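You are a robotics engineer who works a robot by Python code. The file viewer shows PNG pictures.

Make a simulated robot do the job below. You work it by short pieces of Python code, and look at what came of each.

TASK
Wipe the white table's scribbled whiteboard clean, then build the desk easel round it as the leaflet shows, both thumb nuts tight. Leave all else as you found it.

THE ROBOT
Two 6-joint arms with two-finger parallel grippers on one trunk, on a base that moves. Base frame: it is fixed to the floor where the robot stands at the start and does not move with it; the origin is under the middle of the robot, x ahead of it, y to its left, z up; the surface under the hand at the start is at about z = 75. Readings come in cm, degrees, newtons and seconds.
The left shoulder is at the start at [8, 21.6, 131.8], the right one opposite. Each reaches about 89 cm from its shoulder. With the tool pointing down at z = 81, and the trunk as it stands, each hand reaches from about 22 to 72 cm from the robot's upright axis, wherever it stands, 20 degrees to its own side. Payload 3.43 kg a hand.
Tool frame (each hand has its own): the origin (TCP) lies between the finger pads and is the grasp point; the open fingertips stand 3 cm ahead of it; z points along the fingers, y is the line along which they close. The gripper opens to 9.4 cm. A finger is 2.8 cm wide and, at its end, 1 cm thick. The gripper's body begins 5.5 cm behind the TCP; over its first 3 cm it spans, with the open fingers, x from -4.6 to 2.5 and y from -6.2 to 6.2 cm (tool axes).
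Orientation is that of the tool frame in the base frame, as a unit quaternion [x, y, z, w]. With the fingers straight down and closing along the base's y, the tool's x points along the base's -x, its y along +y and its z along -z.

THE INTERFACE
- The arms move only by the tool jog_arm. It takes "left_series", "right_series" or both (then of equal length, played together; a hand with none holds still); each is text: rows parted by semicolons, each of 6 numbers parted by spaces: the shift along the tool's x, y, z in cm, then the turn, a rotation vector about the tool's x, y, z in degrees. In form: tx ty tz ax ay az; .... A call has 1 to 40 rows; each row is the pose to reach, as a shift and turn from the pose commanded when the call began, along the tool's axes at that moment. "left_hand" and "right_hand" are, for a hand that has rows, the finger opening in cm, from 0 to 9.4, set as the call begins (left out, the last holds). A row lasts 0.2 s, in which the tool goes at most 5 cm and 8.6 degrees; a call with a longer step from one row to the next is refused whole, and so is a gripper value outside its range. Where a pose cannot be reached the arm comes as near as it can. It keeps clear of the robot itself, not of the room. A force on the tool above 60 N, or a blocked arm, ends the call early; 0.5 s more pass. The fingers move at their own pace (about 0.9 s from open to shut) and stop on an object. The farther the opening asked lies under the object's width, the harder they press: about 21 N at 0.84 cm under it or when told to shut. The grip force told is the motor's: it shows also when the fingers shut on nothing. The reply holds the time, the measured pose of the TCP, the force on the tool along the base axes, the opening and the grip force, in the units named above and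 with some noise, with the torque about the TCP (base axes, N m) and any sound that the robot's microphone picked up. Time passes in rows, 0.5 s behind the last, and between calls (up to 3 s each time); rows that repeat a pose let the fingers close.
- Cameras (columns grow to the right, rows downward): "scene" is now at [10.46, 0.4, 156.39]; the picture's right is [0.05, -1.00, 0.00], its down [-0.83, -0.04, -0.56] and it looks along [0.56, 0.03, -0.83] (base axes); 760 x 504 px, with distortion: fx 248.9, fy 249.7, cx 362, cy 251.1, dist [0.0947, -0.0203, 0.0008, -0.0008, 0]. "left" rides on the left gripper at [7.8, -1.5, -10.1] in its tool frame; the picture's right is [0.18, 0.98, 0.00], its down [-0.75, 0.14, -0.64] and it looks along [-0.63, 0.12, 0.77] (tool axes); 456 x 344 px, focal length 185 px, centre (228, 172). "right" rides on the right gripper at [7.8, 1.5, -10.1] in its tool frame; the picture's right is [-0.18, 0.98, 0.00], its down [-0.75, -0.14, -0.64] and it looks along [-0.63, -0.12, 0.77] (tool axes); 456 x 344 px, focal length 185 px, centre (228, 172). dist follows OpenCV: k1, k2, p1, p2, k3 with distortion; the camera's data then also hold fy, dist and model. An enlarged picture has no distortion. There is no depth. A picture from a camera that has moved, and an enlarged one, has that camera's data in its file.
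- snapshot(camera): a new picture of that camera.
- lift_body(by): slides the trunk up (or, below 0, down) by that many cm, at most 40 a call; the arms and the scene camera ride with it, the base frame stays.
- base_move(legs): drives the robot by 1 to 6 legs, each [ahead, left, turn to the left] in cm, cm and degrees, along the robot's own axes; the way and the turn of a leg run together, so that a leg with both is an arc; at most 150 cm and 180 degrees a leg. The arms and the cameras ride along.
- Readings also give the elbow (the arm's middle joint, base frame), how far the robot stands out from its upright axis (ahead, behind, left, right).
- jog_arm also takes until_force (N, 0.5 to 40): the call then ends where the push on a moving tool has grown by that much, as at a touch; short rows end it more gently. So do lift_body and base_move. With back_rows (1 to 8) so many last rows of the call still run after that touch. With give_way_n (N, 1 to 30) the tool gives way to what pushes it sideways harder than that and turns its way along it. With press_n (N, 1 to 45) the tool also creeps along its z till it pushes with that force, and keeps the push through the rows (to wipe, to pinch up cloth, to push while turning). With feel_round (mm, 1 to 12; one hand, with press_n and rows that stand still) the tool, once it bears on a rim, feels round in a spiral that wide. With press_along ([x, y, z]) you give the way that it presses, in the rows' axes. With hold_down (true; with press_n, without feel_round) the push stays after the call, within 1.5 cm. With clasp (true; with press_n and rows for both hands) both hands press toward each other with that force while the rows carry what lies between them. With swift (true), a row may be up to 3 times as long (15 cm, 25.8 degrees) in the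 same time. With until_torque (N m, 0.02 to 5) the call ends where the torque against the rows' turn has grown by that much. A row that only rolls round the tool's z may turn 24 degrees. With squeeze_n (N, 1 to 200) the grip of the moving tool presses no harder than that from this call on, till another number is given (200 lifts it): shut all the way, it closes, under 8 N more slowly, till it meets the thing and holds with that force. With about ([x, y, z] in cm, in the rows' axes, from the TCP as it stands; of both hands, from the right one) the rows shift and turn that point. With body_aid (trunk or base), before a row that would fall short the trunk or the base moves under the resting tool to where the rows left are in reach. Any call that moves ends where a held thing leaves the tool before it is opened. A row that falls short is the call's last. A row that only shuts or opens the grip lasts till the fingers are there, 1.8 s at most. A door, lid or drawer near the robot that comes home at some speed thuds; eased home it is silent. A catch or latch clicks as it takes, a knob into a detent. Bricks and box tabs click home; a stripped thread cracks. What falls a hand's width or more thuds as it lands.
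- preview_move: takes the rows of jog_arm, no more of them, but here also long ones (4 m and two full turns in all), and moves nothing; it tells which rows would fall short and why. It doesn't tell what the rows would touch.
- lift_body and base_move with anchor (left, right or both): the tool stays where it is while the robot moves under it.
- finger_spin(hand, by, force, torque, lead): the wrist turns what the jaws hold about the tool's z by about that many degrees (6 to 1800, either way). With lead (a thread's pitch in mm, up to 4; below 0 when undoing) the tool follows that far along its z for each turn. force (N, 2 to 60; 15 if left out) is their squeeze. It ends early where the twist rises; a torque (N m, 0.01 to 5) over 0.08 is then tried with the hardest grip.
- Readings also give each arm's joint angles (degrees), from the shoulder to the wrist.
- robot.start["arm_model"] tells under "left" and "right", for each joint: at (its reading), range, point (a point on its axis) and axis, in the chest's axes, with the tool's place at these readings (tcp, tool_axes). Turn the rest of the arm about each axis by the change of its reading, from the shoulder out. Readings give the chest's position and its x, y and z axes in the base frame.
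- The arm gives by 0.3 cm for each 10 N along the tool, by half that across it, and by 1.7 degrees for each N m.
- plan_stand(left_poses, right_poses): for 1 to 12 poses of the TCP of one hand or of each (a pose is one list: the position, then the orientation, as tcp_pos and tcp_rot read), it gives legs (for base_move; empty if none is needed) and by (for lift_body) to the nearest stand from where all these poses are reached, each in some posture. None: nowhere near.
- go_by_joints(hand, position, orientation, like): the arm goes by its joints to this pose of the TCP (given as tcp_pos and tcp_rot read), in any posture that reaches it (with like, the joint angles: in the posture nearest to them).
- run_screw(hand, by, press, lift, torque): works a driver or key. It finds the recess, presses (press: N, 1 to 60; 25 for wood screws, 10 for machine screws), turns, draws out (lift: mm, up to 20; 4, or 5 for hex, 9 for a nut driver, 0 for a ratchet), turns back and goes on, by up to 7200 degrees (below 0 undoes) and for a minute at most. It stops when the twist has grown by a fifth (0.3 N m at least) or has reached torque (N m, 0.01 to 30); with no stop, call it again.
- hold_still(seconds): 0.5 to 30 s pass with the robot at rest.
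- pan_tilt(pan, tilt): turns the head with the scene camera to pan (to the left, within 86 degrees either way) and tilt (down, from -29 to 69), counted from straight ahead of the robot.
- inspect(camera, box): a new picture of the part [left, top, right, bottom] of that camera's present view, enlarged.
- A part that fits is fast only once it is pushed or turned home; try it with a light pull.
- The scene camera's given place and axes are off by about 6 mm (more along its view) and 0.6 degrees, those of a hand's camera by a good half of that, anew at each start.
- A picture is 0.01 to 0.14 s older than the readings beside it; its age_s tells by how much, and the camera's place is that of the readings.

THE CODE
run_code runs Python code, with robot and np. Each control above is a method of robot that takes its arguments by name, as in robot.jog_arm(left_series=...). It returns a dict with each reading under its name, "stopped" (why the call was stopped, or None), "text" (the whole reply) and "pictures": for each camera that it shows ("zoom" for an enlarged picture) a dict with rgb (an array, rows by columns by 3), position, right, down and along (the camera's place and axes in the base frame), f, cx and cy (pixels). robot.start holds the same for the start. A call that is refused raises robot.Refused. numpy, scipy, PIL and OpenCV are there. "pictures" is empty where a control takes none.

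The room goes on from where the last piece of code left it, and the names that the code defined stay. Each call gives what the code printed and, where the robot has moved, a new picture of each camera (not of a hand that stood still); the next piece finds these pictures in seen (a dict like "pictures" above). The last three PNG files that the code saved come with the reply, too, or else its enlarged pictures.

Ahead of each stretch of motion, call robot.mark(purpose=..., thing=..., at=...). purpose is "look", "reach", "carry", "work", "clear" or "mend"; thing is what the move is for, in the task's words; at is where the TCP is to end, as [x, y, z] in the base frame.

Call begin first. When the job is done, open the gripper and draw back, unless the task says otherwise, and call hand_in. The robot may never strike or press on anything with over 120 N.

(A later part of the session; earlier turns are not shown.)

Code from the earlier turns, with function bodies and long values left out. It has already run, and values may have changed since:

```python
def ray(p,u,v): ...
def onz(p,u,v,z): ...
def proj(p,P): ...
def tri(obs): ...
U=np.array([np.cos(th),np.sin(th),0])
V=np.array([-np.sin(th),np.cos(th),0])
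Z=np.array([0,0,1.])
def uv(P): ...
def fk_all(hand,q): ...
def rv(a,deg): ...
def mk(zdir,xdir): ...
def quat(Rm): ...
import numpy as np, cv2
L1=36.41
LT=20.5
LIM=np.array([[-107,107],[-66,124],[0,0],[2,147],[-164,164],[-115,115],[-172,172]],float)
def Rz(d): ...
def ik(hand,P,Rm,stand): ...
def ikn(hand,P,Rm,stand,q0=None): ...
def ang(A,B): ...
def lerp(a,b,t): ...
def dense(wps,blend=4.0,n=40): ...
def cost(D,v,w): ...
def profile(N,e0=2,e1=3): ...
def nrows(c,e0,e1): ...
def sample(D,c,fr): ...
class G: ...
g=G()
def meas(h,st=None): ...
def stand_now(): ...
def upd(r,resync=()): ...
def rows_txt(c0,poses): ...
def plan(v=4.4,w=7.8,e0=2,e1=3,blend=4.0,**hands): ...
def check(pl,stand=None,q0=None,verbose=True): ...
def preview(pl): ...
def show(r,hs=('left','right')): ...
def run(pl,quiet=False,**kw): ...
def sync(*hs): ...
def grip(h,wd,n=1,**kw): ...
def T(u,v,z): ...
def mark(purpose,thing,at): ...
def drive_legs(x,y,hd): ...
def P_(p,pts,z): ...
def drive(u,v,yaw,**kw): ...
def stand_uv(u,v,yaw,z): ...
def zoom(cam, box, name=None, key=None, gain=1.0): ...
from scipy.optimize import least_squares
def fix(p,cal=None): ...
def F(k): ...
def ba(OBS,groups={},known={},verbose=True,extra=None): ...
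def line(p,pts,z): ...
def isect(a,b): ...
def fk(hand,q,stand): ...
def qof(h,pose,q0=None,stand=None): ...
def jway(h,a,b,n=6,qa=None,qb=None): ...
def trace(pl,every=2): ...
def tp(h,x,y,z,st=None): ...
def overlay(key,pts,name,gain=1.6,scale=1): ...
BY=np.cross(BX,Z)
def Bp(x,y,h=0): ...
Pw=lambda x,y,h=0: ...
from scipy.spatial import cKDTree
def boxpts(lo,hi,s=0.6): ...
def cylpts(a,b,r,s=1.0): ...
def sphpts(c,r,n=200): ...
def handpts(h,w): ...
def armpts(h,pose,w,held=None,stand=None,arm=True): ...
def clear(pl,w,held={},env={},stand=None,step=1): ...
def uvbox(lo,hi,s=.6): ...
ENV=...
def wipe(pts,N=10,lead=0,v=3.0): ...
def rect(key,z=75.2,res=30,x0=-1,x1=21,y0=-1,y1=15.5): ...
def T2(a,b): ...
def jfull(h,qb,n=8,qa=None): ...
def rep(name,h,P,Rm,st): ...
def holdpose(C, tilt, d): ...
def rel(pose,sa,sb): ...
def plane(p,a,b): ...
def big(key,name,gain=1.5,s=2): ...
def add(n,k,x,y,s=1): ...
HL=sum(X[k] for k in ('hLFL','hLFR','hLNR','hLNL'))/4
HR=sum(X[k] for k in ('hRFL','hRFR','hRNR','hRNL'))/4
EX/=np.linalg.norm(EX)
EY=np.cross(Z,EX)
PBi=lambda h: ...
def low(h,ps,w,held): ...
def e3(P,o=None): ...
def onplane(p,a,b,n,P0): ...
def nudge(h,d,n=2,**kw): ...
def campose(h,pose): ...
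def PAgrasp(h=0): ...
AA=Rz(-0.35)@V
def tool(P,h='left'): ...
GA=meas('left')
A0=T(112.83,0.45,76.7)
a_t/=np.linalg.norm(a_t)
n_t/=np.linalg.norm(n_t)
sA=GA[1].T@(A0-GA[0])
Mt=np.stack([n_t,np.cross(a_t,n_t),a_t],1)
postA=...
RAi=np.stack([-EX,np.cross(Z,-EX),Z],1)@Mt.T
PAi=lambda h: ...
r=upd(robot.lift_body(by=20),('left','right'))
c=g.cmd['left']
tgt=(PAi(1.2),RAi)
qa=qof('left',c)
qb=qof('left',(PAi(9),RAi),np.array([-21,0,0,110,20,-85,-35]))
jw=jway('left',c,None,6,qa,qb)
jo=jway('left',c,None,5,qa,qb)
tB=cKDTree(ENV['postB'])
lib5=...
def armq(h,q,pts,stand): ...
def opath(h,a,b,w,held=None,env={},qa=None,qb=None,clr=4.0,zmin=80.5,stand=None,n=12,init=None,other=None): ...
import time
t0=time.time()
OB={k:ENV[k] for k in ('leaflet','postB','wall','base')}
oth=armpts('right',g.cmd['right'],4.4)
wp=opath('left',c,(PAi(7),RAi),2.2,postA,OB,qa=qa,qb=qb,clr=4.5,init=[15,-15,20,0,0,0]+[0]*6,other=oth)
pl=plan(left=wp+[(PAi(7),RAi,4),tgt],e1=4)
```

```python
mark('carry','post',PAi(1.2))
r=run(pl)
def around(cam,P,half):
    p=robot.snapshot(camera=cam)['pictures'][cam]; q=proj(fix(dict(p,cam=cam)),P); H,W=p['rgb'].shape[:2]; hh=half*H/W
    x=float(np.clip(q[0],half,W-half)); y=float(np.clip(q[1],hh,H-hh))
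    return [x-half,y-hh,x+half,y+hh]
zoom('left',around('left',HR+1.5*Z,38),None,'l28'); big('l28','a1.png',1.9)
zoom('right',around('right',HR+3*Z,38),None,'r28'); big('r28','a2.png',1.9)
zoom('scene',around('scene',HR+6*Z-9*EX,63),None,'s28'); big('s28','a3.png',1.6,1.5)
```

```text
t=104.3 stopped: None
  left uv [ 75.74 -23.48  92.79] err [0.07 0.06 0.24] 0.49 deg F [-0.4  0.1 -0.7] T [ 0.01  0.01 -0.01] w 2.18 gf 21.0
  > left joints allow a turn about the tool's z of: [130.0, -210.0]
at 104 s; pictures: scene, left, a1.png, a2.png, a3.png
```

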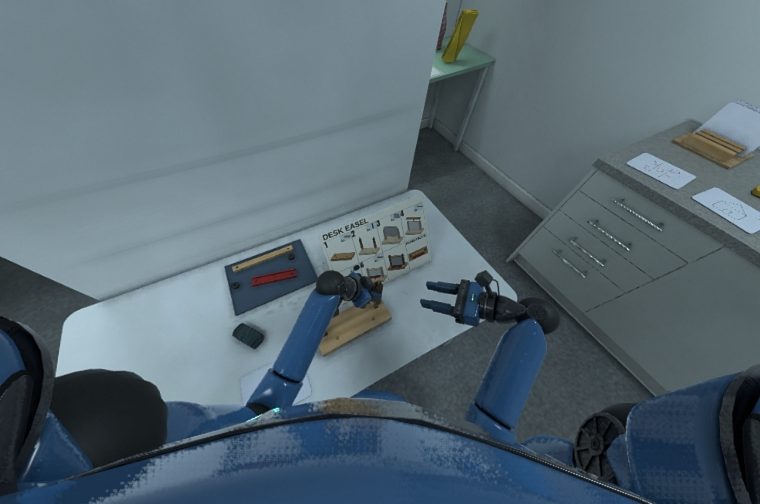

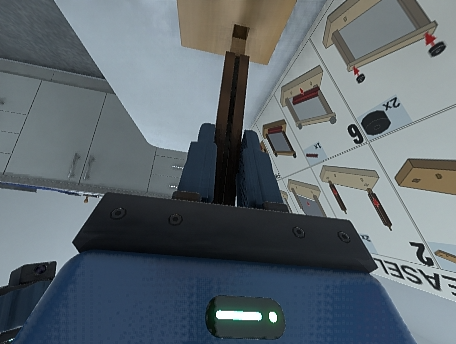

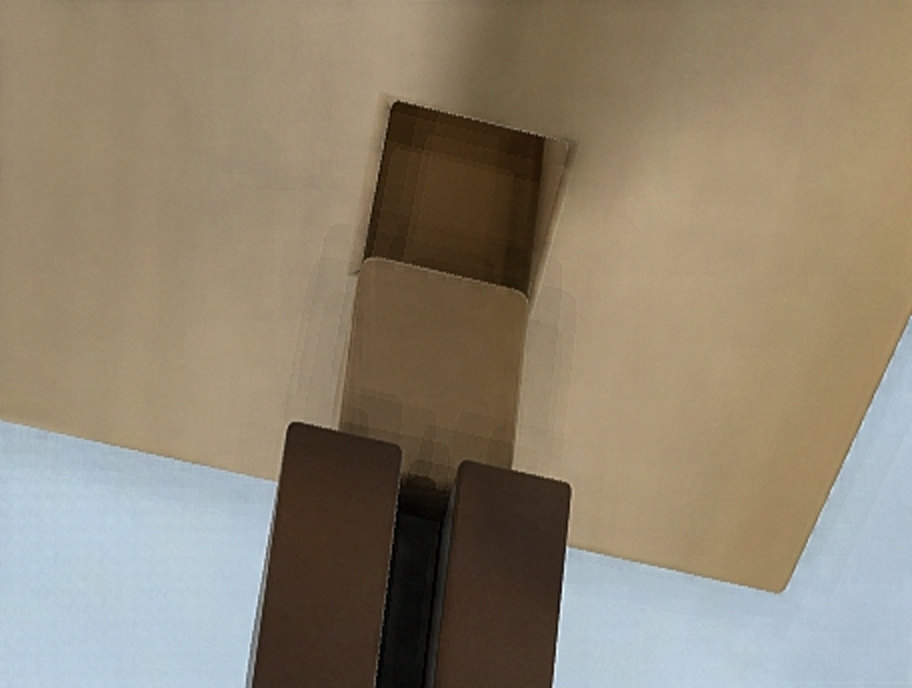

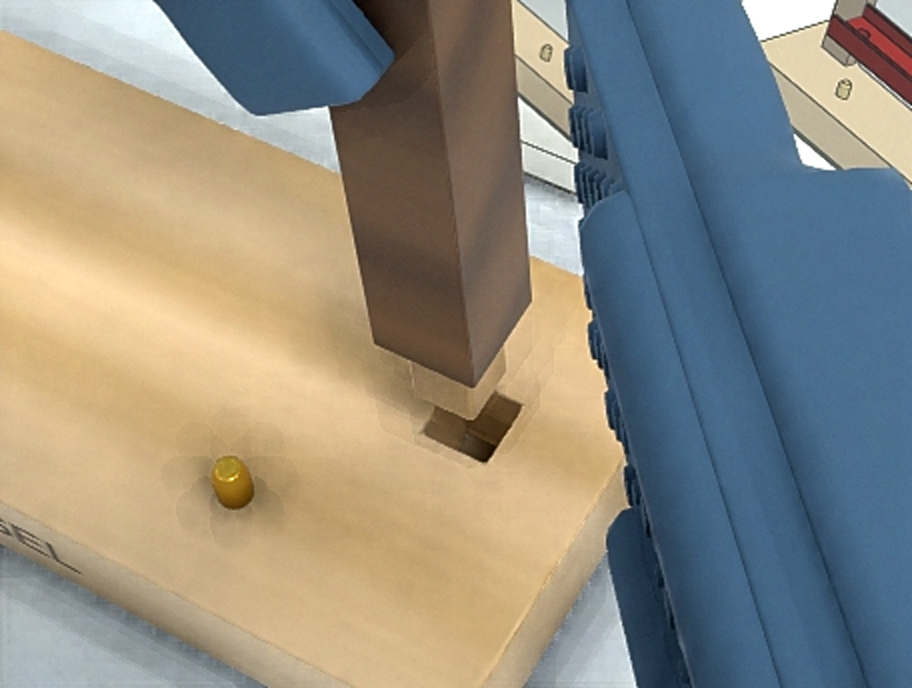

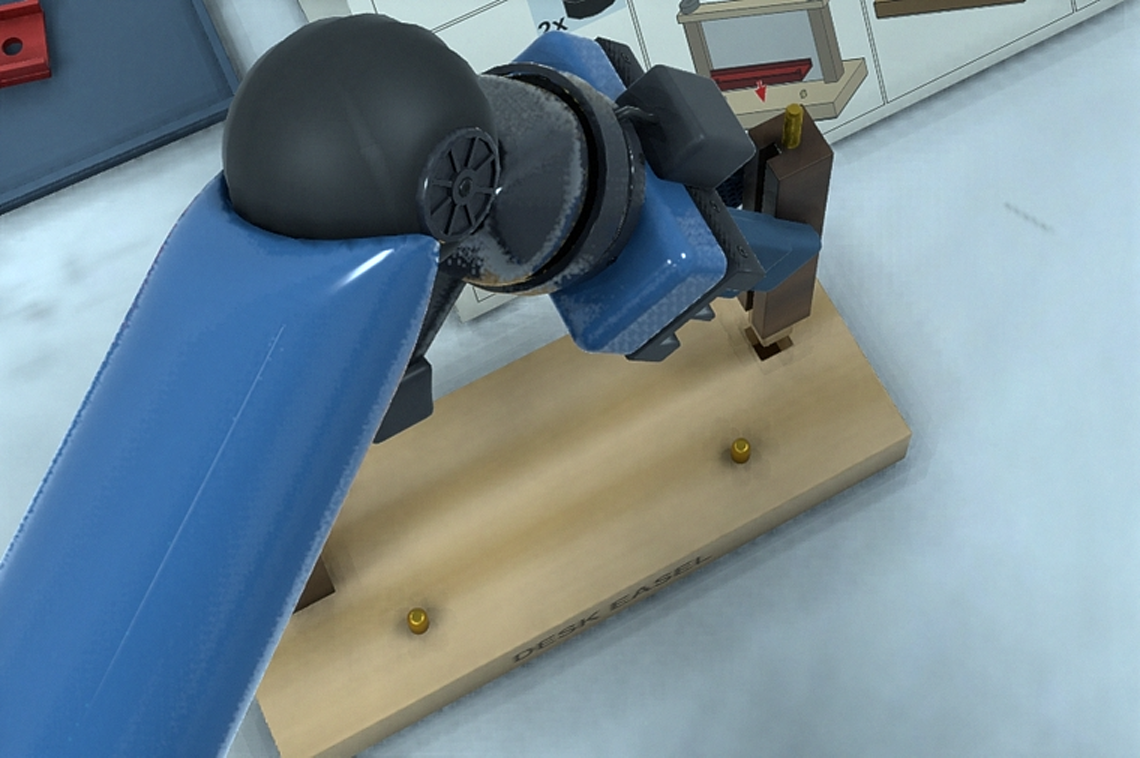

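```python
def aligned(key,pairs,s=1):
    """shift the camera so that known points (pixel, 3D) match"""
    p=F(key); d=np.mean([P-onz(p,a/s,b/s,P[2]) for (a,b),P in pairs],0); p['position']=p['position']+d
    print(key,'shift',d,'res',[round(float(np.linalg.norm(P-onz(p,a/s,b/s,P[2]))),2) for (a,b),P in pairs]); return p
def E3(x,y,z,o=None): return (HL if o is None else o)+x*EX+y*EY+z*Z
h=.755
pl_=aligned('l28',[((392,100),E3(-h,-h,0,HR)),((571,142),E3(-h,h,0,HR))],2)
pr_=aligned('r28',[((423,432),E3(-h,-h,0,HR)),((487,463),E3(h,-h,0,HR)),((525,405),E3(h,h,0,HR))],2)
ps_=aligned('s28',[((763,361),E3(-h,-h,0,HR)),((793,345),E3(h,-h,0,HR))],1.5)
sNL,e=tri([(pl_,288/2,421/2),(pr_,375/2,343/2),(ps_,762/1.5,339/1.5)]); print(e3(sNL,HR),e)
print('left',[e3(onz(pl_,a/2,b/2,sNL[2]),HR) for a,b in [(288,421),(572,485)]])
print('right',[e3(onz(pr_,a/2,b/2,sNL[2]),HR) for a,b in [(375,343),(473,388),(531,302)]])
print('lean (right cam, edges of the front face)',[e3(onplane(pr_,a/2,b/2,EY,sNL),HR) for a,b in [(331,110),(430,0)]])
print('model',e3(tp('left',*sA),HR), e3(meas('left')[1]@a_t,np.zeros(3)).round(3).tolist())
```

```text
l28 shift [0.07 0.08 0.  ] res [0.01, 0.01]
r28 shift [-0.1   0.02  0.  ] res [0.01, 0.01, 0.01]
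s28 shift [ 0.05 -0.02  0.  ] res [0.05, 0.05]
[-1.18 -1.2   3.84] [0.01, 0.01, 0.02]
left [array([-1.18, -1.21,  3.84]), array([-1.18,  0.99,  3.84])]
right [array([-1.17, -1.21,  3.84]), array([ 0.94, -1.21,  3.84]), array([0.97, 0.89, 3.84])]
lean (right cam, edges of the front face) [array([-1.18, -1.2 , 10.92]), array([ 0.97, -1.2 , 14.65])]
model [-0.02 -0.01  3.65] [-0.005, 0.007, 1.0]
at 104 s; pictures: none, as the robot has not moved
```

```python
r=nudge('left',0.10*EX+0.11*EY-1.3*Z)
zoom('left',around('left',HR+1*Z,38),None,'l29'); big('l29','a1.png',1.9)
zoom('right',around('right',HR+3*Z,38),None,'r29'); big('r29','a2.png',1.9)
```

```text
t=105.2 stopped: None
  left uv [ 75.81 -23.71  91.38] err [-0.   -0.06  0.13] 0.18 deg F [-0.4 -0.1 -0.4] T [ 0.02  0.03 -0.01] w 2.18 gf 21.3
  > left joints allow a turn about the tool's z of: [130.0, -210.0]
at 105 s; pictures: scene, left, a1.png, a2.png
```

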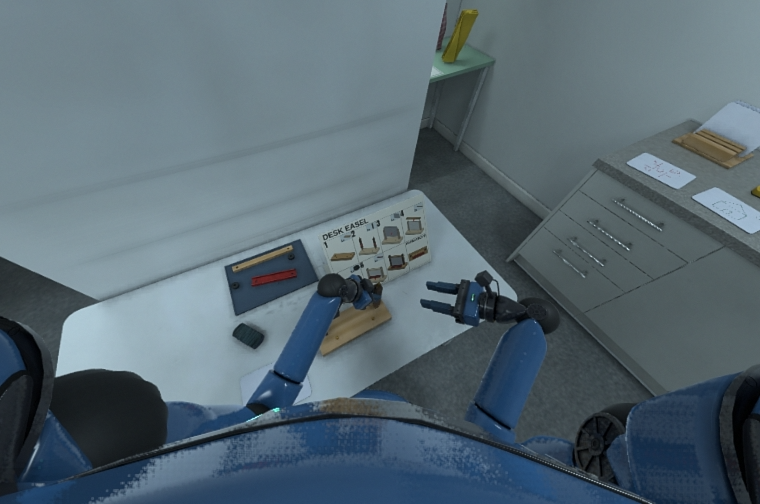

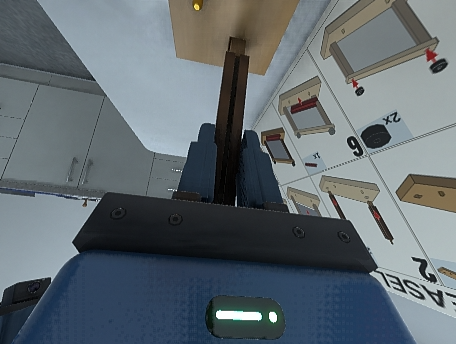

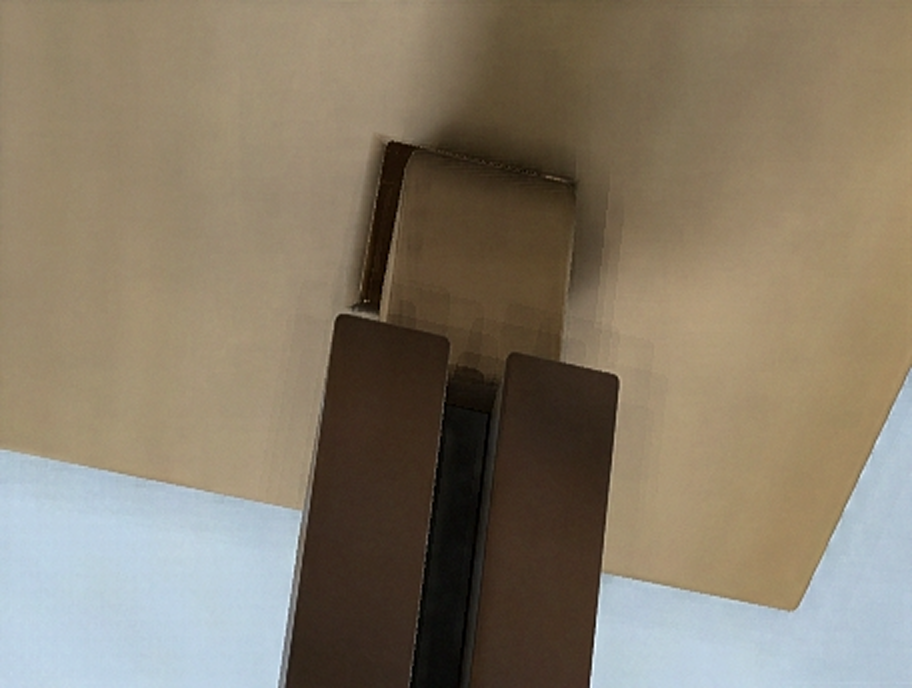

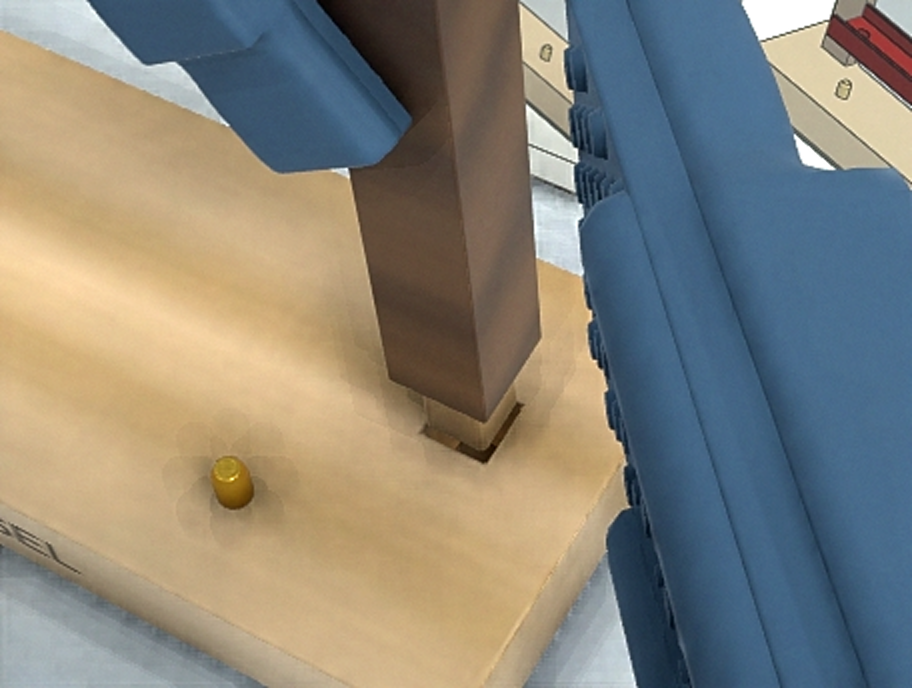

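```python
pl_=aligned('l29',[((386,140),E3(-h,-h,0,HR)),((575,181),E3(-h,h,0,HR))],2)
pr_=aligned('r29',[((423,432),E3(-h,-h,0,HR)),((487,463),E3(h,-h,0,HR)),((525,405),E3(h,h,0,HR))],2)
sNL,e=tri([(pl_,336/2,312/2),(pr_,388/2,379/2)]); print(e3(sNL,HR),e)
a_=np.array([e3(onz(pl_,a/2,b/2,sNL[2]),HR) for a,b in [(336,312),(620,375)]]); b_=np.array([e3(onz(pr_,a/2,b/2,sNL[2]),HR) for a,b in [(388,379),(485,424),(541,337)]])
cx=(b_[0,0]+b_[1,0])/2; cy=(a_[0,1]+a_[1,1])/2; print(a_,b_,cx,cy)
assert abs(cx)<.25 and abs(cy)<.25
c=g.cmd['left']; P0=c[0]-cx*EX-cy*EY
mark('work','post',PAi(-2.2))
r=run({'left':[(P0-d*Z,c[1]) for d in (0.0,0.2,0.5,0.9,1.4,1.9,2.3,2.6,2.9,3.2)]},until_force=12)
print('sank',c[0][2]-meas('left')[0][2])
zoom('right',around('right',HR+3*Z,38),None,'r30'); big('r30','a2.png',1.9)
zoom('left',around('left',HR+1*Z,38),None,'l30'); big('l30','a1.png',1.9)
```

```text
l29 shift [ 0.06 -0.02  0.  ] res [0.02, 0.02]
r29 shift [-0.1   0.02  0.  ] res [0.01, 0.01, 0.01]
[-1.17 -1.01  2.22] [0.01, 0.01]
[[-1.16 -1.    2.22]
 [-1.15  1.21  2.22]] [[-1.17 -1.02  2.22]
 [ 0.99 -1.02  2.22]
 [ 0.98  1.14  2.22]] -0.09306577248676862 0.10819886613919988
t=107.7 stopped: stopped in row 10 (left hand): the force on the tool changed by as much as was asked; the commanded pose now lies on the row's line, as far along as the tool got
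  left uv [ 75.74 -23.9   89.28] err [0. 0. 0.] 0.00 deg F [-0.1  0.6  0.4] T [ 0.01  0.05 -0.01] w 2.18 gf 20.9
  > left joints allow a turn about the tool's z of: [130.0, -210.0]
  > stopped in row 10 (left hand): the force on the tool changed by as much as was asked; the commanded pose now lies on the row's line, as far along as the tool got
sank 1.9718582575832926
at 108 s; pictures: scene, left, a2.png, a1.png
```

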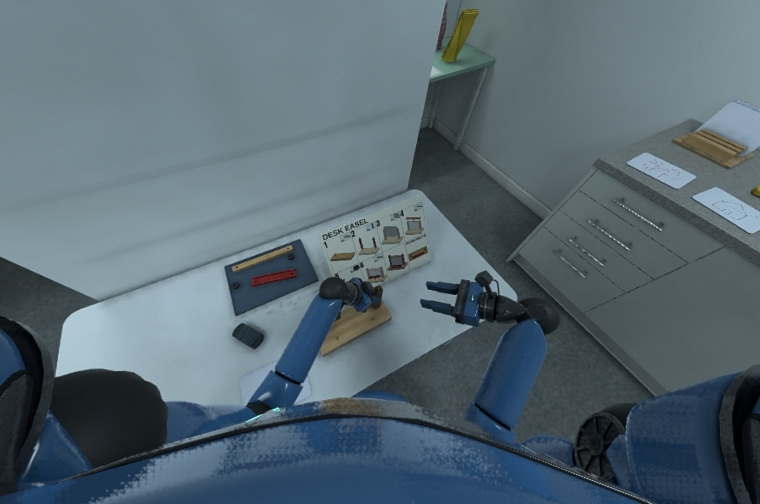

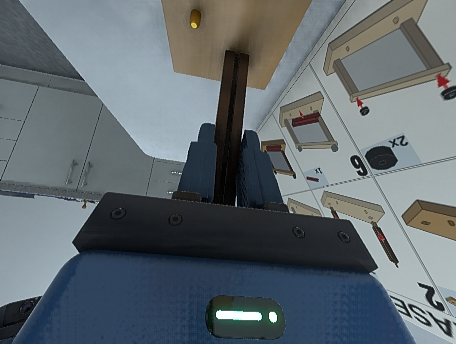

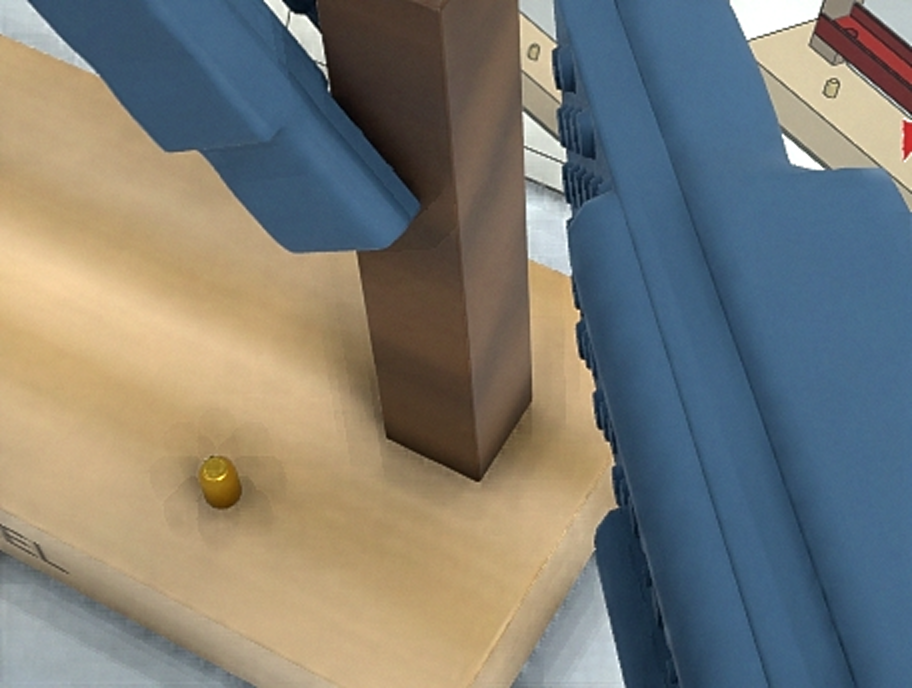

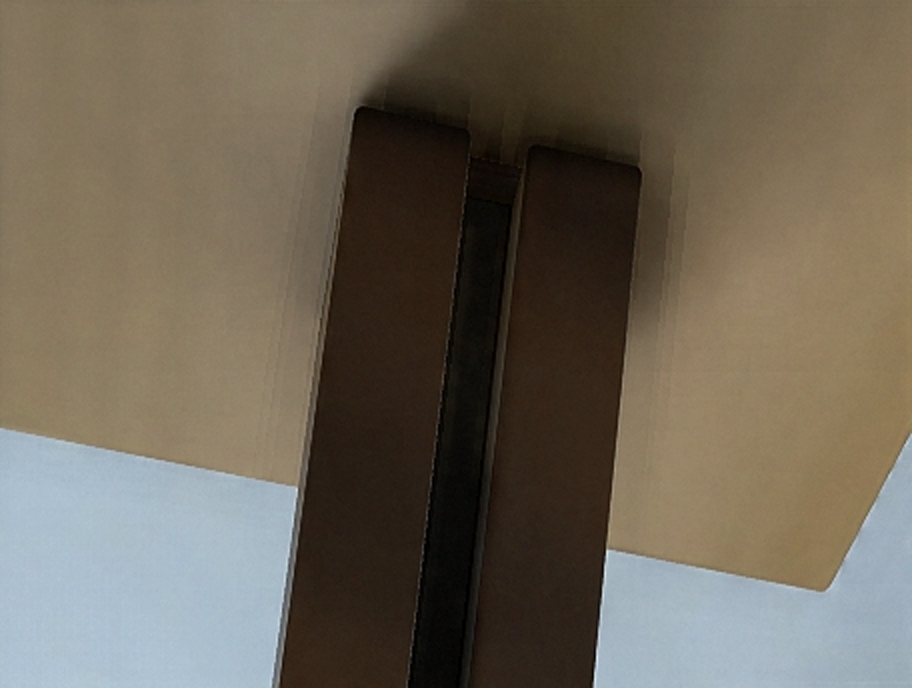

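```python
c=g.cmd['left']; z0=c[0][2]
mark('work','post',c[0]-0.1*Z)
r=run({'left':[c]*5},press_n=20,press_along=[float(a) for a in c[1].T@(-Z)]); print('sank',z0-meas('left')[0][2])
zoom('right',around('right',HR+3*Z,38),None,'r31'); big('r31','a2.png',1.9)
# ease off the push before opening
c=g.cmd['left']; run({'left':[(c[0]+0.35*Z,c[1]),(c[0]+0.65*Z,c[1])]}); sync('left')
c=g.cmd['left']
pl=plan(left=[(c[0]+12*Z+1.0*V,c[1])]); pl['left']=[c]*3+pl['left']
ENV['postA']=ENV['postB']+HR-HL
check(pl); clear(pl,{'left':4.4},{},ENV)
mark('clear','post',pl['left'][-1][0])
r=run(pl,left_hand=4.4); sync()
zoom('scene',around('scene',(HR+HL)/2+6*Z,63),None,'s32'); big('s32','a3.png',1.6,1.5)
```

```text
t=109.0 stopped: None
  left uv [ 75.7  -23.79  89.03] err [0. 0. 0.] 0.00 deg F [-0.4  1.2 17.2] T [-0.28  0.15 -0.01] w 2.19 gf 21.1
  > left joints allow a turn about the tool's z of: [130.0, -210.0]
sank 0.25
t=109.8 stopped: None
  left uv [ 75.66 -23.95  89.2 ] err [-0.07 -0.14 -0.48] 0.87 deg F [ 0.  -1.3  3.3] T [-0.22  0.01  0.04] w 2.15 gf 20.7
  > left joints allow a turn about the tool's z of: [130.0, -210.0]
left 9 rows; margin 25.7 at row 8; jump 5.9; elbow z min 105.8; end q [-21.  -3.   0. 121.  21. -88. -33.]
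clearance {'left z': (85.95, 0), 'left base': (7.75, 0), 'left leaflet': (9.27, 2), 'left postB': (1.65, 2), 'left postA': (1.08, 3)}
t=112.8 stopped: None
  left uv [ 75.74 -22.9  100.93] err [ 0.08  0.03 -0.27] 0.78 deg F [ 0.   0.7 -0.2] T [ 0.01  0.02 -0.02] w 4.36 gf 0.1
  > left joints allow a turn about the tool's z of: [140.0, -200.0]
at 113 s; pictures: scene, left, a2.png, a3.png
```

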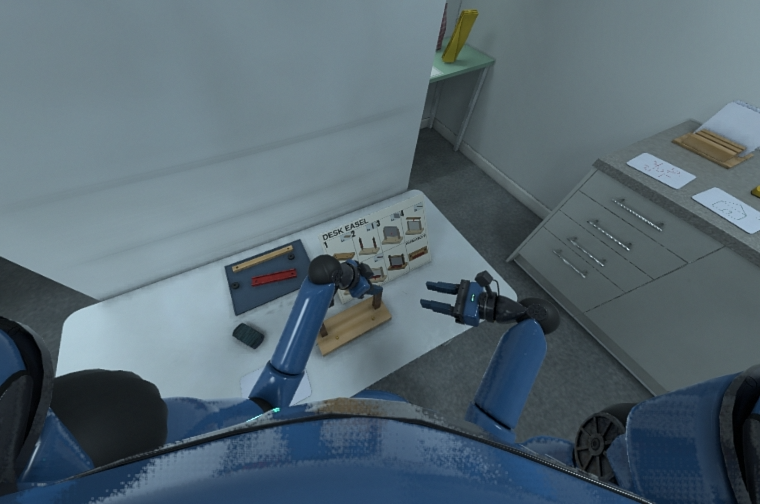

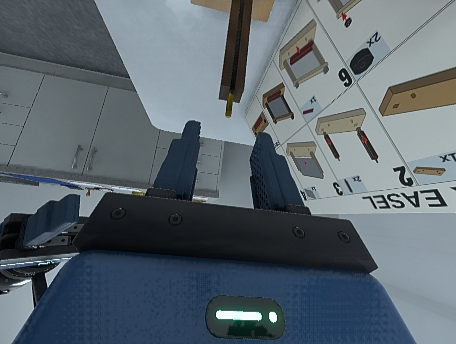

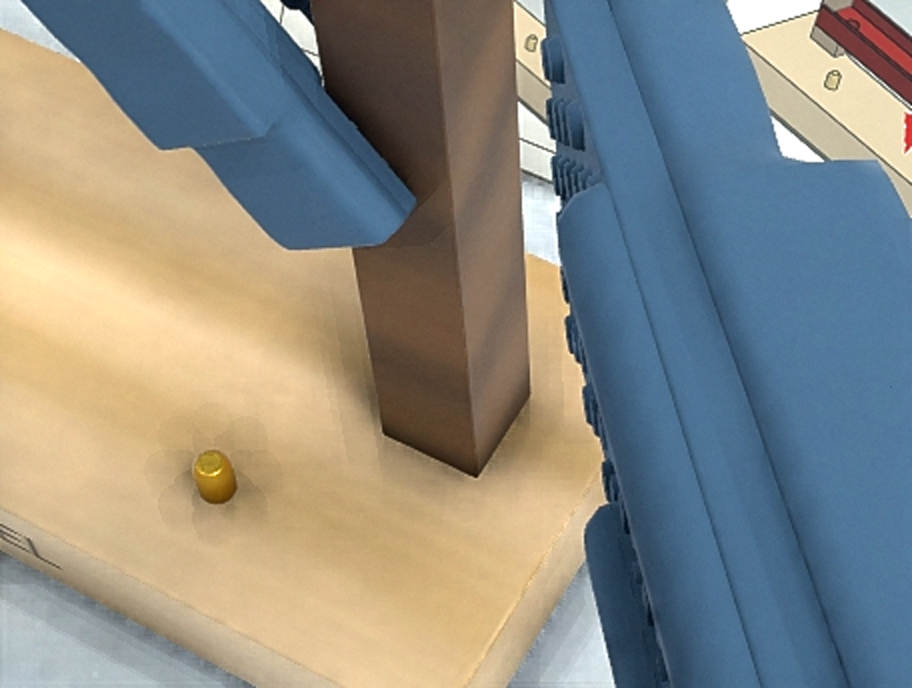

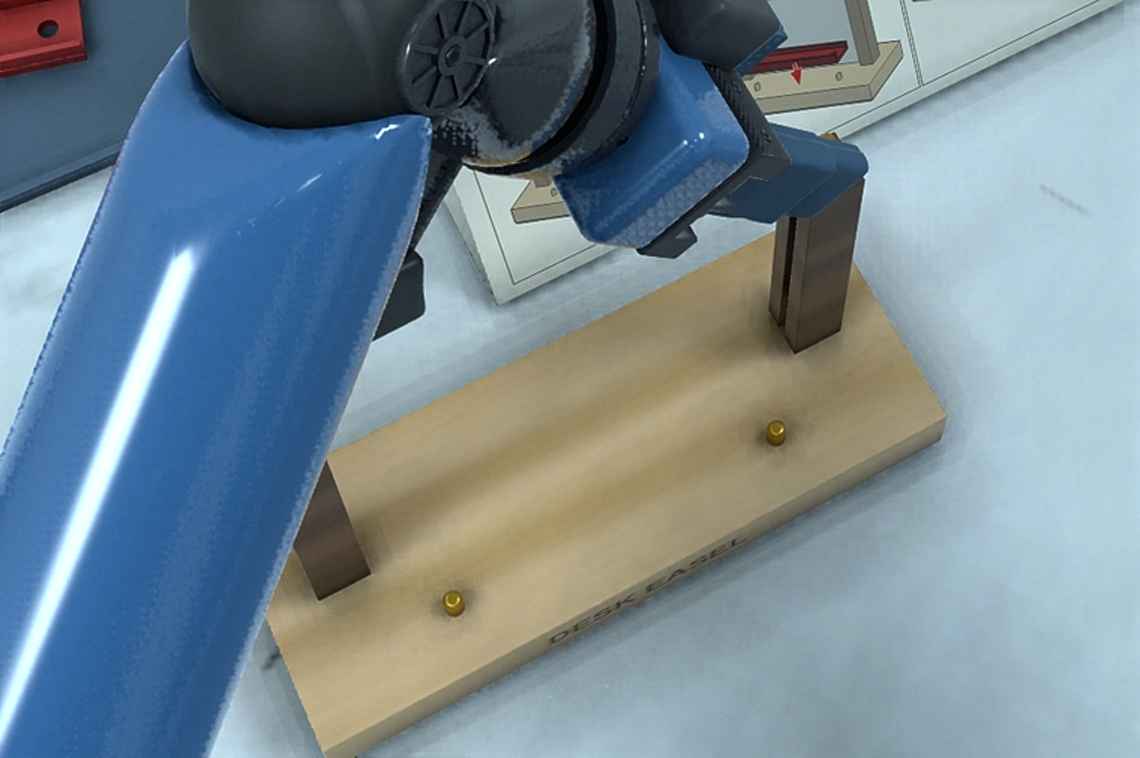

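```python
BD=-BY   # board depth direction (away from the robot)
tB_=20
def Rpick(t=tB_): d=Rz(t)@BD; return mk(d,np.cross(d,Z))     # camera to the right, tool y vertical
print(uv(Rpick()[:,0]),Rpick()[:,1])
EM=(HL+HR)/2
def Rins(t=tB_): return mk(EX*np.sin(np.radians(t))-Z*np.cos(np.radians(t)),-EX)
for st in [(2,-10,-30,133),(8,-14,-10,133),(10,-12,0,133),(6,-10,-15,133)]:
    S=stand_uv(*st); print(st)
    rep('  slide0','left',Bp(9.8,3,3),mk(-Z,BY),S); rep('  slide1','left',Bp(9.8,14.3,3),mk(-Z,BY),S)
    for d in (0,-6): rep('  pick','left',Bp(9.8,14.1+11.3-0.7,-0.15)+d*Rpick()[:,2],Rpick(),S)
for z in (91.5,100,106.5,109.5): rep('ins %g'%z,'left',EM*[1,1,0]+z*Z-0.3*EX,Rins(),stand_uv(38,-1,-30,150.8))
```

```text
[ 0.29 -0.96  0.  ] [ 0.  0. -1.]
(2, -10, -30, 133)
  slide0 [(array([ 40.,  32.,   0.,  55.,  -0., -87., -13.]), 28, 'elb', array([ 42.,   8., 104.]))]
  slide1 [(array([ 43.,  11.,   0.,  86.,  -0., -97., -16.]), 18, 'elb', array([30.,  7., 98.]))]
  pick [(array([ 50., -22.,   0.,  72.,  -5.,  39.,  94.]), 44, 'elb', array([10.,  1., 98.]))]
  pick [(array([ 53., -29.,   0.,  76.,  -8.,  44.,  96.]), 37, 'elb', array([ 7., -1., 99.])), (array([ 53., -29.,   0.,  76., 172., -44., -84.]), -8, 'elb', array([ 7., -1., 99.]))]
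(8, -14, -10, 133)
  slide0 [(array([ 19.,  31.,   0.,  56.,  -0., -87., -11.]), 28, 'elb', array([ 41.,   9., 104.]))]
  slide1 [(array([ 22.,  11.,   0.,  87.,  -0., -98., -15.]), 17, 'elb', array([30.,  8., 98.]))]
  pick [(array([ 25., -22.,   0.,  73.,   4.,  39.,  87.]), 44, 'elb', array([10.,  3., 98.]))]
  pick [(array([ 22., -29.,   0.,  76.,   7.,  44.,  85.]), 37, 'elb', array([  6.,   3., 100.])), (array([  22.,  -29.,    0.,   76., -173.,  -44.,  -95.]), -9, 'elb', array([  6.,   3., 100.]))]
(10, -12, 0, 133)
  slide0 [(array([  4.,  34.,   0.,  51.,  -0., -85.,  -7.]), 30, 'elb', array([ 41.,  11., 105.]))]
  slide1 [(array([  6.,  13.,   0.,  84.,  -0., -97.,  -9.]), 18, 'elb', array([29., 11., 99.]))]
  pick [(array([ -3., -20.,   0.,  72.,  30.,  43.,  67.]), 46, 'elb', array([ 9., 10., 98.])), (array([  -3.,  -20.,    0.,   72., -150.,  -43., -113.]), 14, 'elb', array([ 9., 10., 98.]))]
  pick [(array([-18., -27.,   0.,  75.,  46.,  52.,  58.]), 39, 'elb', array([ 5., 14., 99.])), (array([ -18.,  -27.,    0.,   75., -134.,  -52., -122.]), 30, 'elb', array([ 5., 14., 99.]))]
(6, -10, -15, 133)
  slide0 [(array([ 20.,  31.,   0.,  56.,  -0., -87.,  -8.]), 28, 'elb', array([ 41.,  11., 104.]))]
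  slide1 [(array([ 23.,  11.,   0.,  87.,  -0., -98., -11.]), 17, 'elb', array([30., 10., 98.]))]
  pick [(array([ 16., -22.,   0.,  73.,  25.,  42.,  71.]), 44, 'elb', array([ 9.,  9., 98.])), (array([  16.,  -22.,    0.,   73., -155.,  -42., -109.]), 9, 'elb', array([ 9.,  9., 98.]))]
  pick [(array([  0., -29.,   0.,  75.,  42.,  52.,  61.]), 37, 'elb', array([ 6., 12., 99.])), (array([   0.,  -29.,    0.,   75., -138.,  -52., -119.]), 26, 'elb', array([ 6., 12., 99.]))]
ins 91.5 [(array([-18.,  -9.,   0.,  99.,  13., -75., -43.]), 40, 'elb', array([ 54.,  15., 114.])), (array([ -18.,   -9.,    0.,   99., -167.,   75.,  137.]), -3, 'elb', array([ 54.,  15., 114.]))]
ins 100 [(array([-18.,  -9.,   0., 114.,  13., -90., -39.]), 25, 'elb', array([ 54.,  15., 114.])), (array([ -18.,   -9.,    0.,  114., -167.,   90.,  141.]), -3, 'elb', array([ 54.,  15., 114.]))]
ins 106.5 [(array([ -18.,   -6.,    0.,  124.,   13., -102.,  -36.]), 13, 'elb', array([ 56.,  14., 114.])), (array([ -18.,   -6.,    0.,  124., -167.,  102.,  144.]), -3, 'elb', array([ 56.,  14., 114.]))]
ins 109.5 [(array([ -18.,   -4.,    0.,  127.,   14., -107.,  -35.]), 8, 'elb', array([ 56.,  13., 114.])), (array([ -18.,   -4.,    0.,  127., -166.,  107.,  145.]), -2, 'elb', array([ 56.,  13., 114.]))]
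at 113 s; pictures: none, as the robot has not moved
```

```python
mark('reach','whiteboard',Bp(9.8,3,3))
r=drive(6,-10,-15)
r=upd(robot.lift_body(by=-9),('left','right')); show(r); print(stand_now())
zoom('scene',around('scene',Bp(9.8,11,0),55),'a1.png','s33',1.4); big('s33','a1.png',1.4,1.5)
zoom('scene',around('scene',EM+7*Z,55),None,'s33e',1.4); big('s33e','a2.png',1.6,1.5)
```

```text
leg [-26.29, -20.96, 15.1] -> uv [ 5.21 -9.74  0.  ] yaw -14.7 chest [3.13, -10.65, 142.13]
t=116.0 stopped: None
  left uv [ 47.63 -20.94 100.79] err [0. 0. 0.] 0.00 deg F [ 0.  -0.7  0. ] T [0.   0.01 0.  ] w 4.36 gf 0.1
  right uv [ 37.77 -36.11 106.02] err [0. 0. 0.] 0.00 deg F [-0.3  0.  -0.8] T [-0.02 -0.03 -0.02] w 4.45 gf 0.1
t=117.6 stopped: None
  left uv [ 47.78 -21.11  91.85] err [0. 0. 0.] 0.00 deg F [-0.3 -0.3  0.4] T [-0.02 -0.02  0.01] w 4.36 gf 0.1
  right uv [ 37.91 -36.1   97.13] err [0. 0. 0.] 0.00 deg F [-0.5 -0.6  0.5] T [-0.03  0.02 -0.03] w 4.45 gf 0.0
(3.42, -10.86, np.float64(-26.121780657230534), 133.15)
at 118 s; pictures: scene, right, left, a1.png, a2.png
```

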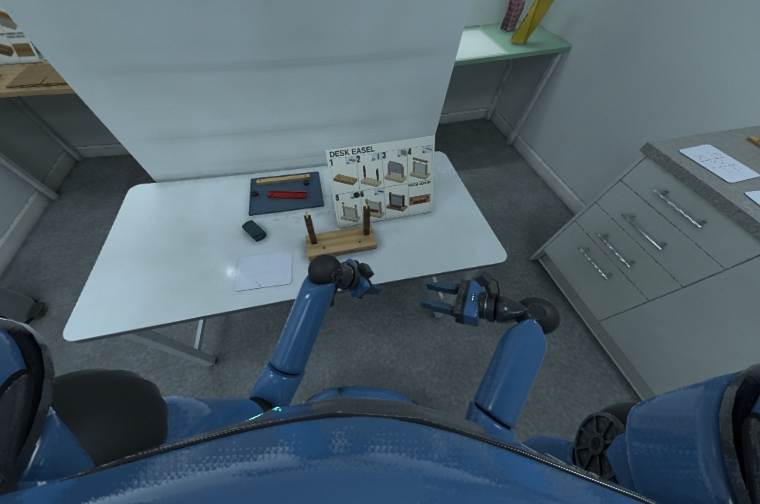

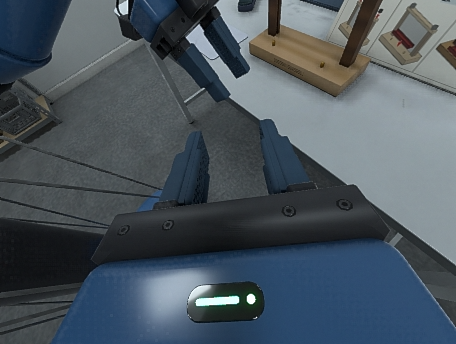

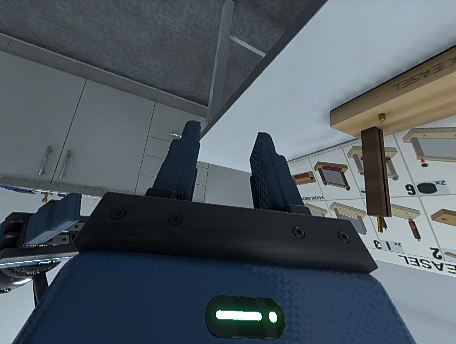

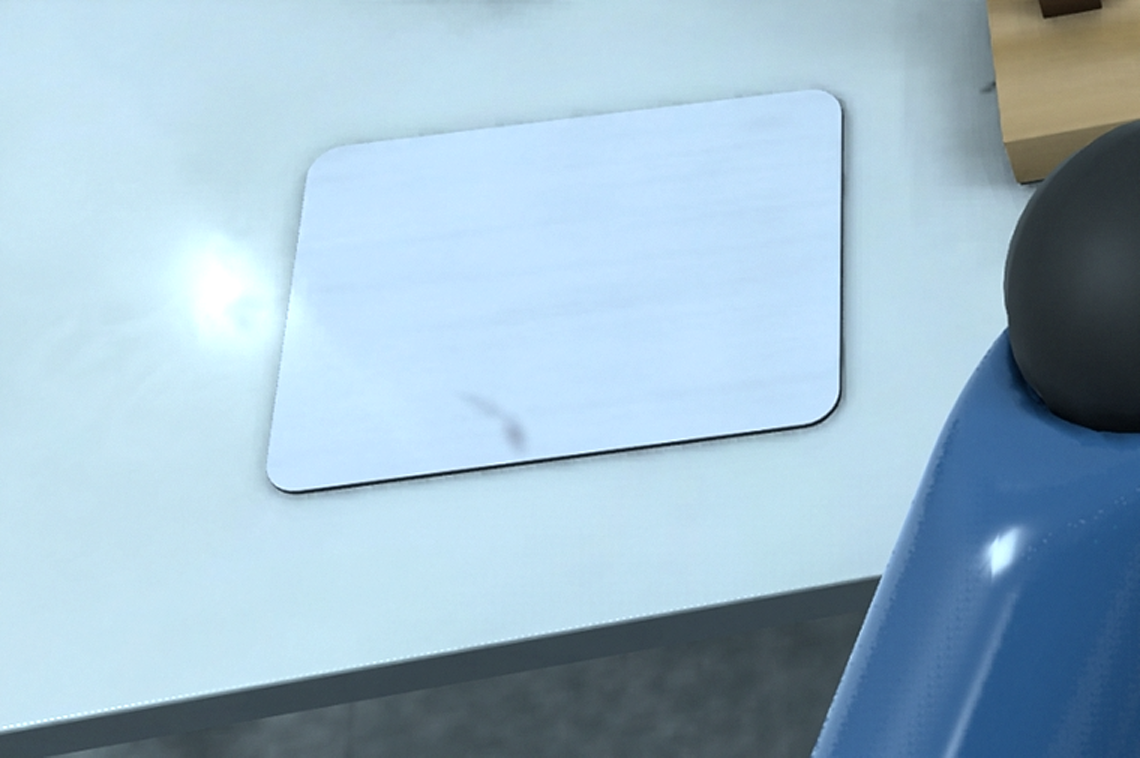

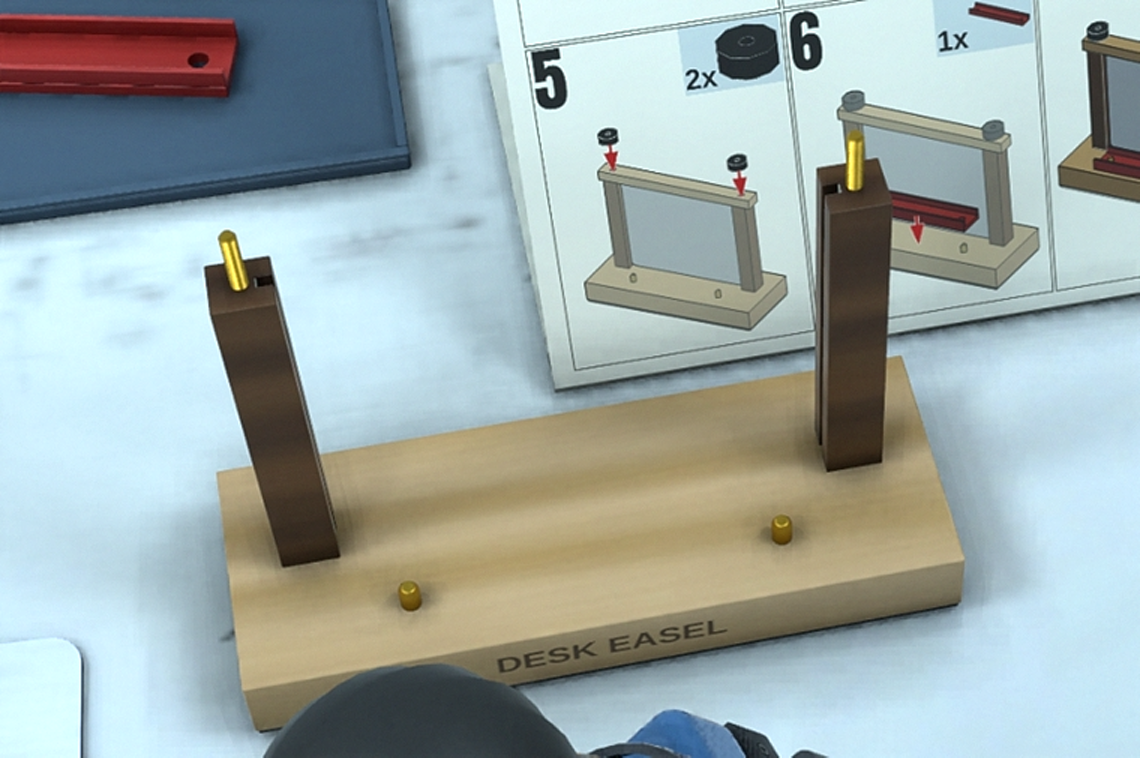

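```python
p=F('s33'); zb_=75.28
far=line(p,[(345/1.5,145/1.5),(800/1.5,90/1.5)],zb_); near=line(p,[(300/1.5,490/1.5),(800/1.5,425/1.5)],zb_); lf=line(p,[(306/1.5,185/1.5),(267/1.5,460/1.5)],zb_); rt=line(p,[(841/1.5,115/1.5),(839/1.5,390/1.5)],zb_)
BC=[isect(far,lf),isect(far,rt),isect(near,rt),isect(near,lf)]; print(BC,[np.linalg.norm(BC[i]-BC[i-1]) for i in range(4)])
print('edge',[uv(onz(p,a/1.5,b/1.5,75.0)) for a,b in [(0,731),(440,653),(878,576)]])
B0=T(*BC[0],zb_); BX=T(*(BC[1]-BC[0]+BC[2]-BC[3]),0); BX/=np.linalg.norm(BX); BY=np.cross(BX,Z); BD=-BY
Rs=mk(-Z,BY); Ps=Bp(9.8,3.2,3.0)
c=g.cmd['left']
wp=opath('left',c,(Ps+3.5*Z,Rs),7.5,None,{k:ENV[k] for k in ('postB','postA','base','eraser')},clr=5,zmin=79)
pl=plan(left=wp+[(Ps+3.5*Z,Rs,2.5),(Ps+0.5*Z,Rs)],e1=4)
check(pl); trace(pl); clear(pl,{'left':7.5,'right':4.4},{},ENV); preview(pl)
```

```text
[array([76.05, 23.31]), array([75.  ,  3.83]), array([60.79,  4.57]), array([61.87, 24.05])] [np.float64(14.202590660140096), np.float64(19.509300167575024), np.float64(14.230249131358926), np.float64(19.50882682790624)]
edge [array([55.05, 31.91, 75.  ]), array([54.93, 17.98, 75.  ]), array([54.78,  3.61, 75.  ])]
opath cost 115 [ 4. -7. 14.  2. -8. -2. -0. -0. -1.  0.  1.  1.]
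left 14 rows; margin 15.7 at row 7; jump 9.2; elbow z min 96.8; end q [ 20.  32.   0.  56.  -0. -87.  -8.]
left (49,-20,91) (53,-15,90) (57,-8,88) (62,-1,86) (67,5,84) (71,12,82) (72,14,80)
clearance {'hands': (10.72, 0), 'left z': (75.78, 13), 'left base': (4.42, 8), 'left postB': (6.19, 8), 'left eraser': (8.02, 13)}
every row is in reach
at 118 s; pictures: scene
```

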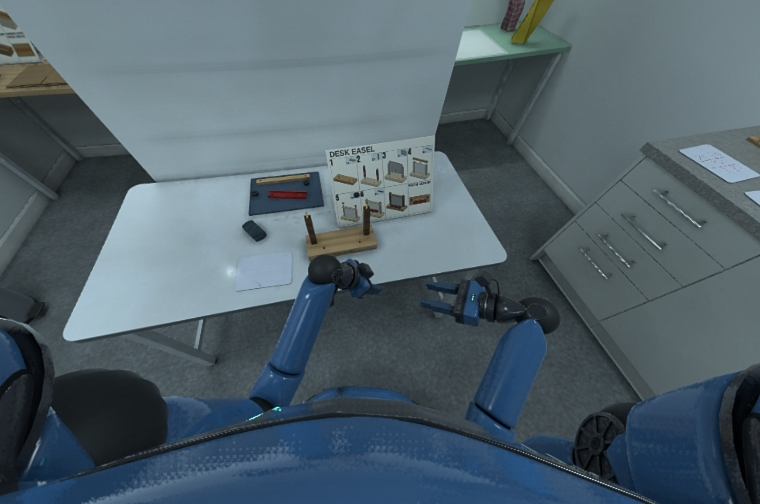

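```python
mark('reach','whiteboard',Ps)
r=run(pl,left_hand=7.5); sync('left')
zoom('left',[60,0,400,200],None,'l34'); 
c=g.cmd['left']; Pn=c[0].copy()
mark('work','whiteboard',Ps-11.2*U)
rows=[c]*4+[(Pn-11.2*f*U,c[1]) for f in profile(9,2,2)[0]]
r=run({'left':rows},press_n=8)
zoom('scene',around('scene',Bp(9.8,17,0),55),'a1.png','s35',1.4); big('s35','a1.png',1.4,1.5)
```

```text
t=120.8 stopped: None
  left uv [72.27 13.81 78.67] err [-0.03  0.13 -0.11] 0.45 deg F [0.5 0.2 0. ] T [ 0.01 -0.01  0.02] w 7.45 gf 0.1
  > left joints allow a turn about the tool's z of: [160.0, -180.0]
t=123.9 stopped: None
  left uv [61.22 13.66 78.36] err [0. 0. 0.] 0.00 deg F [ 2.2 -0.9  6.5] T [-0.01 -0.01  0.02] w 7.45 gf 0.0
  > left joints allow a turn about the tool's z of: [160.0, -180.0]
at 124 s; pictures: scene, left, a1.png
```

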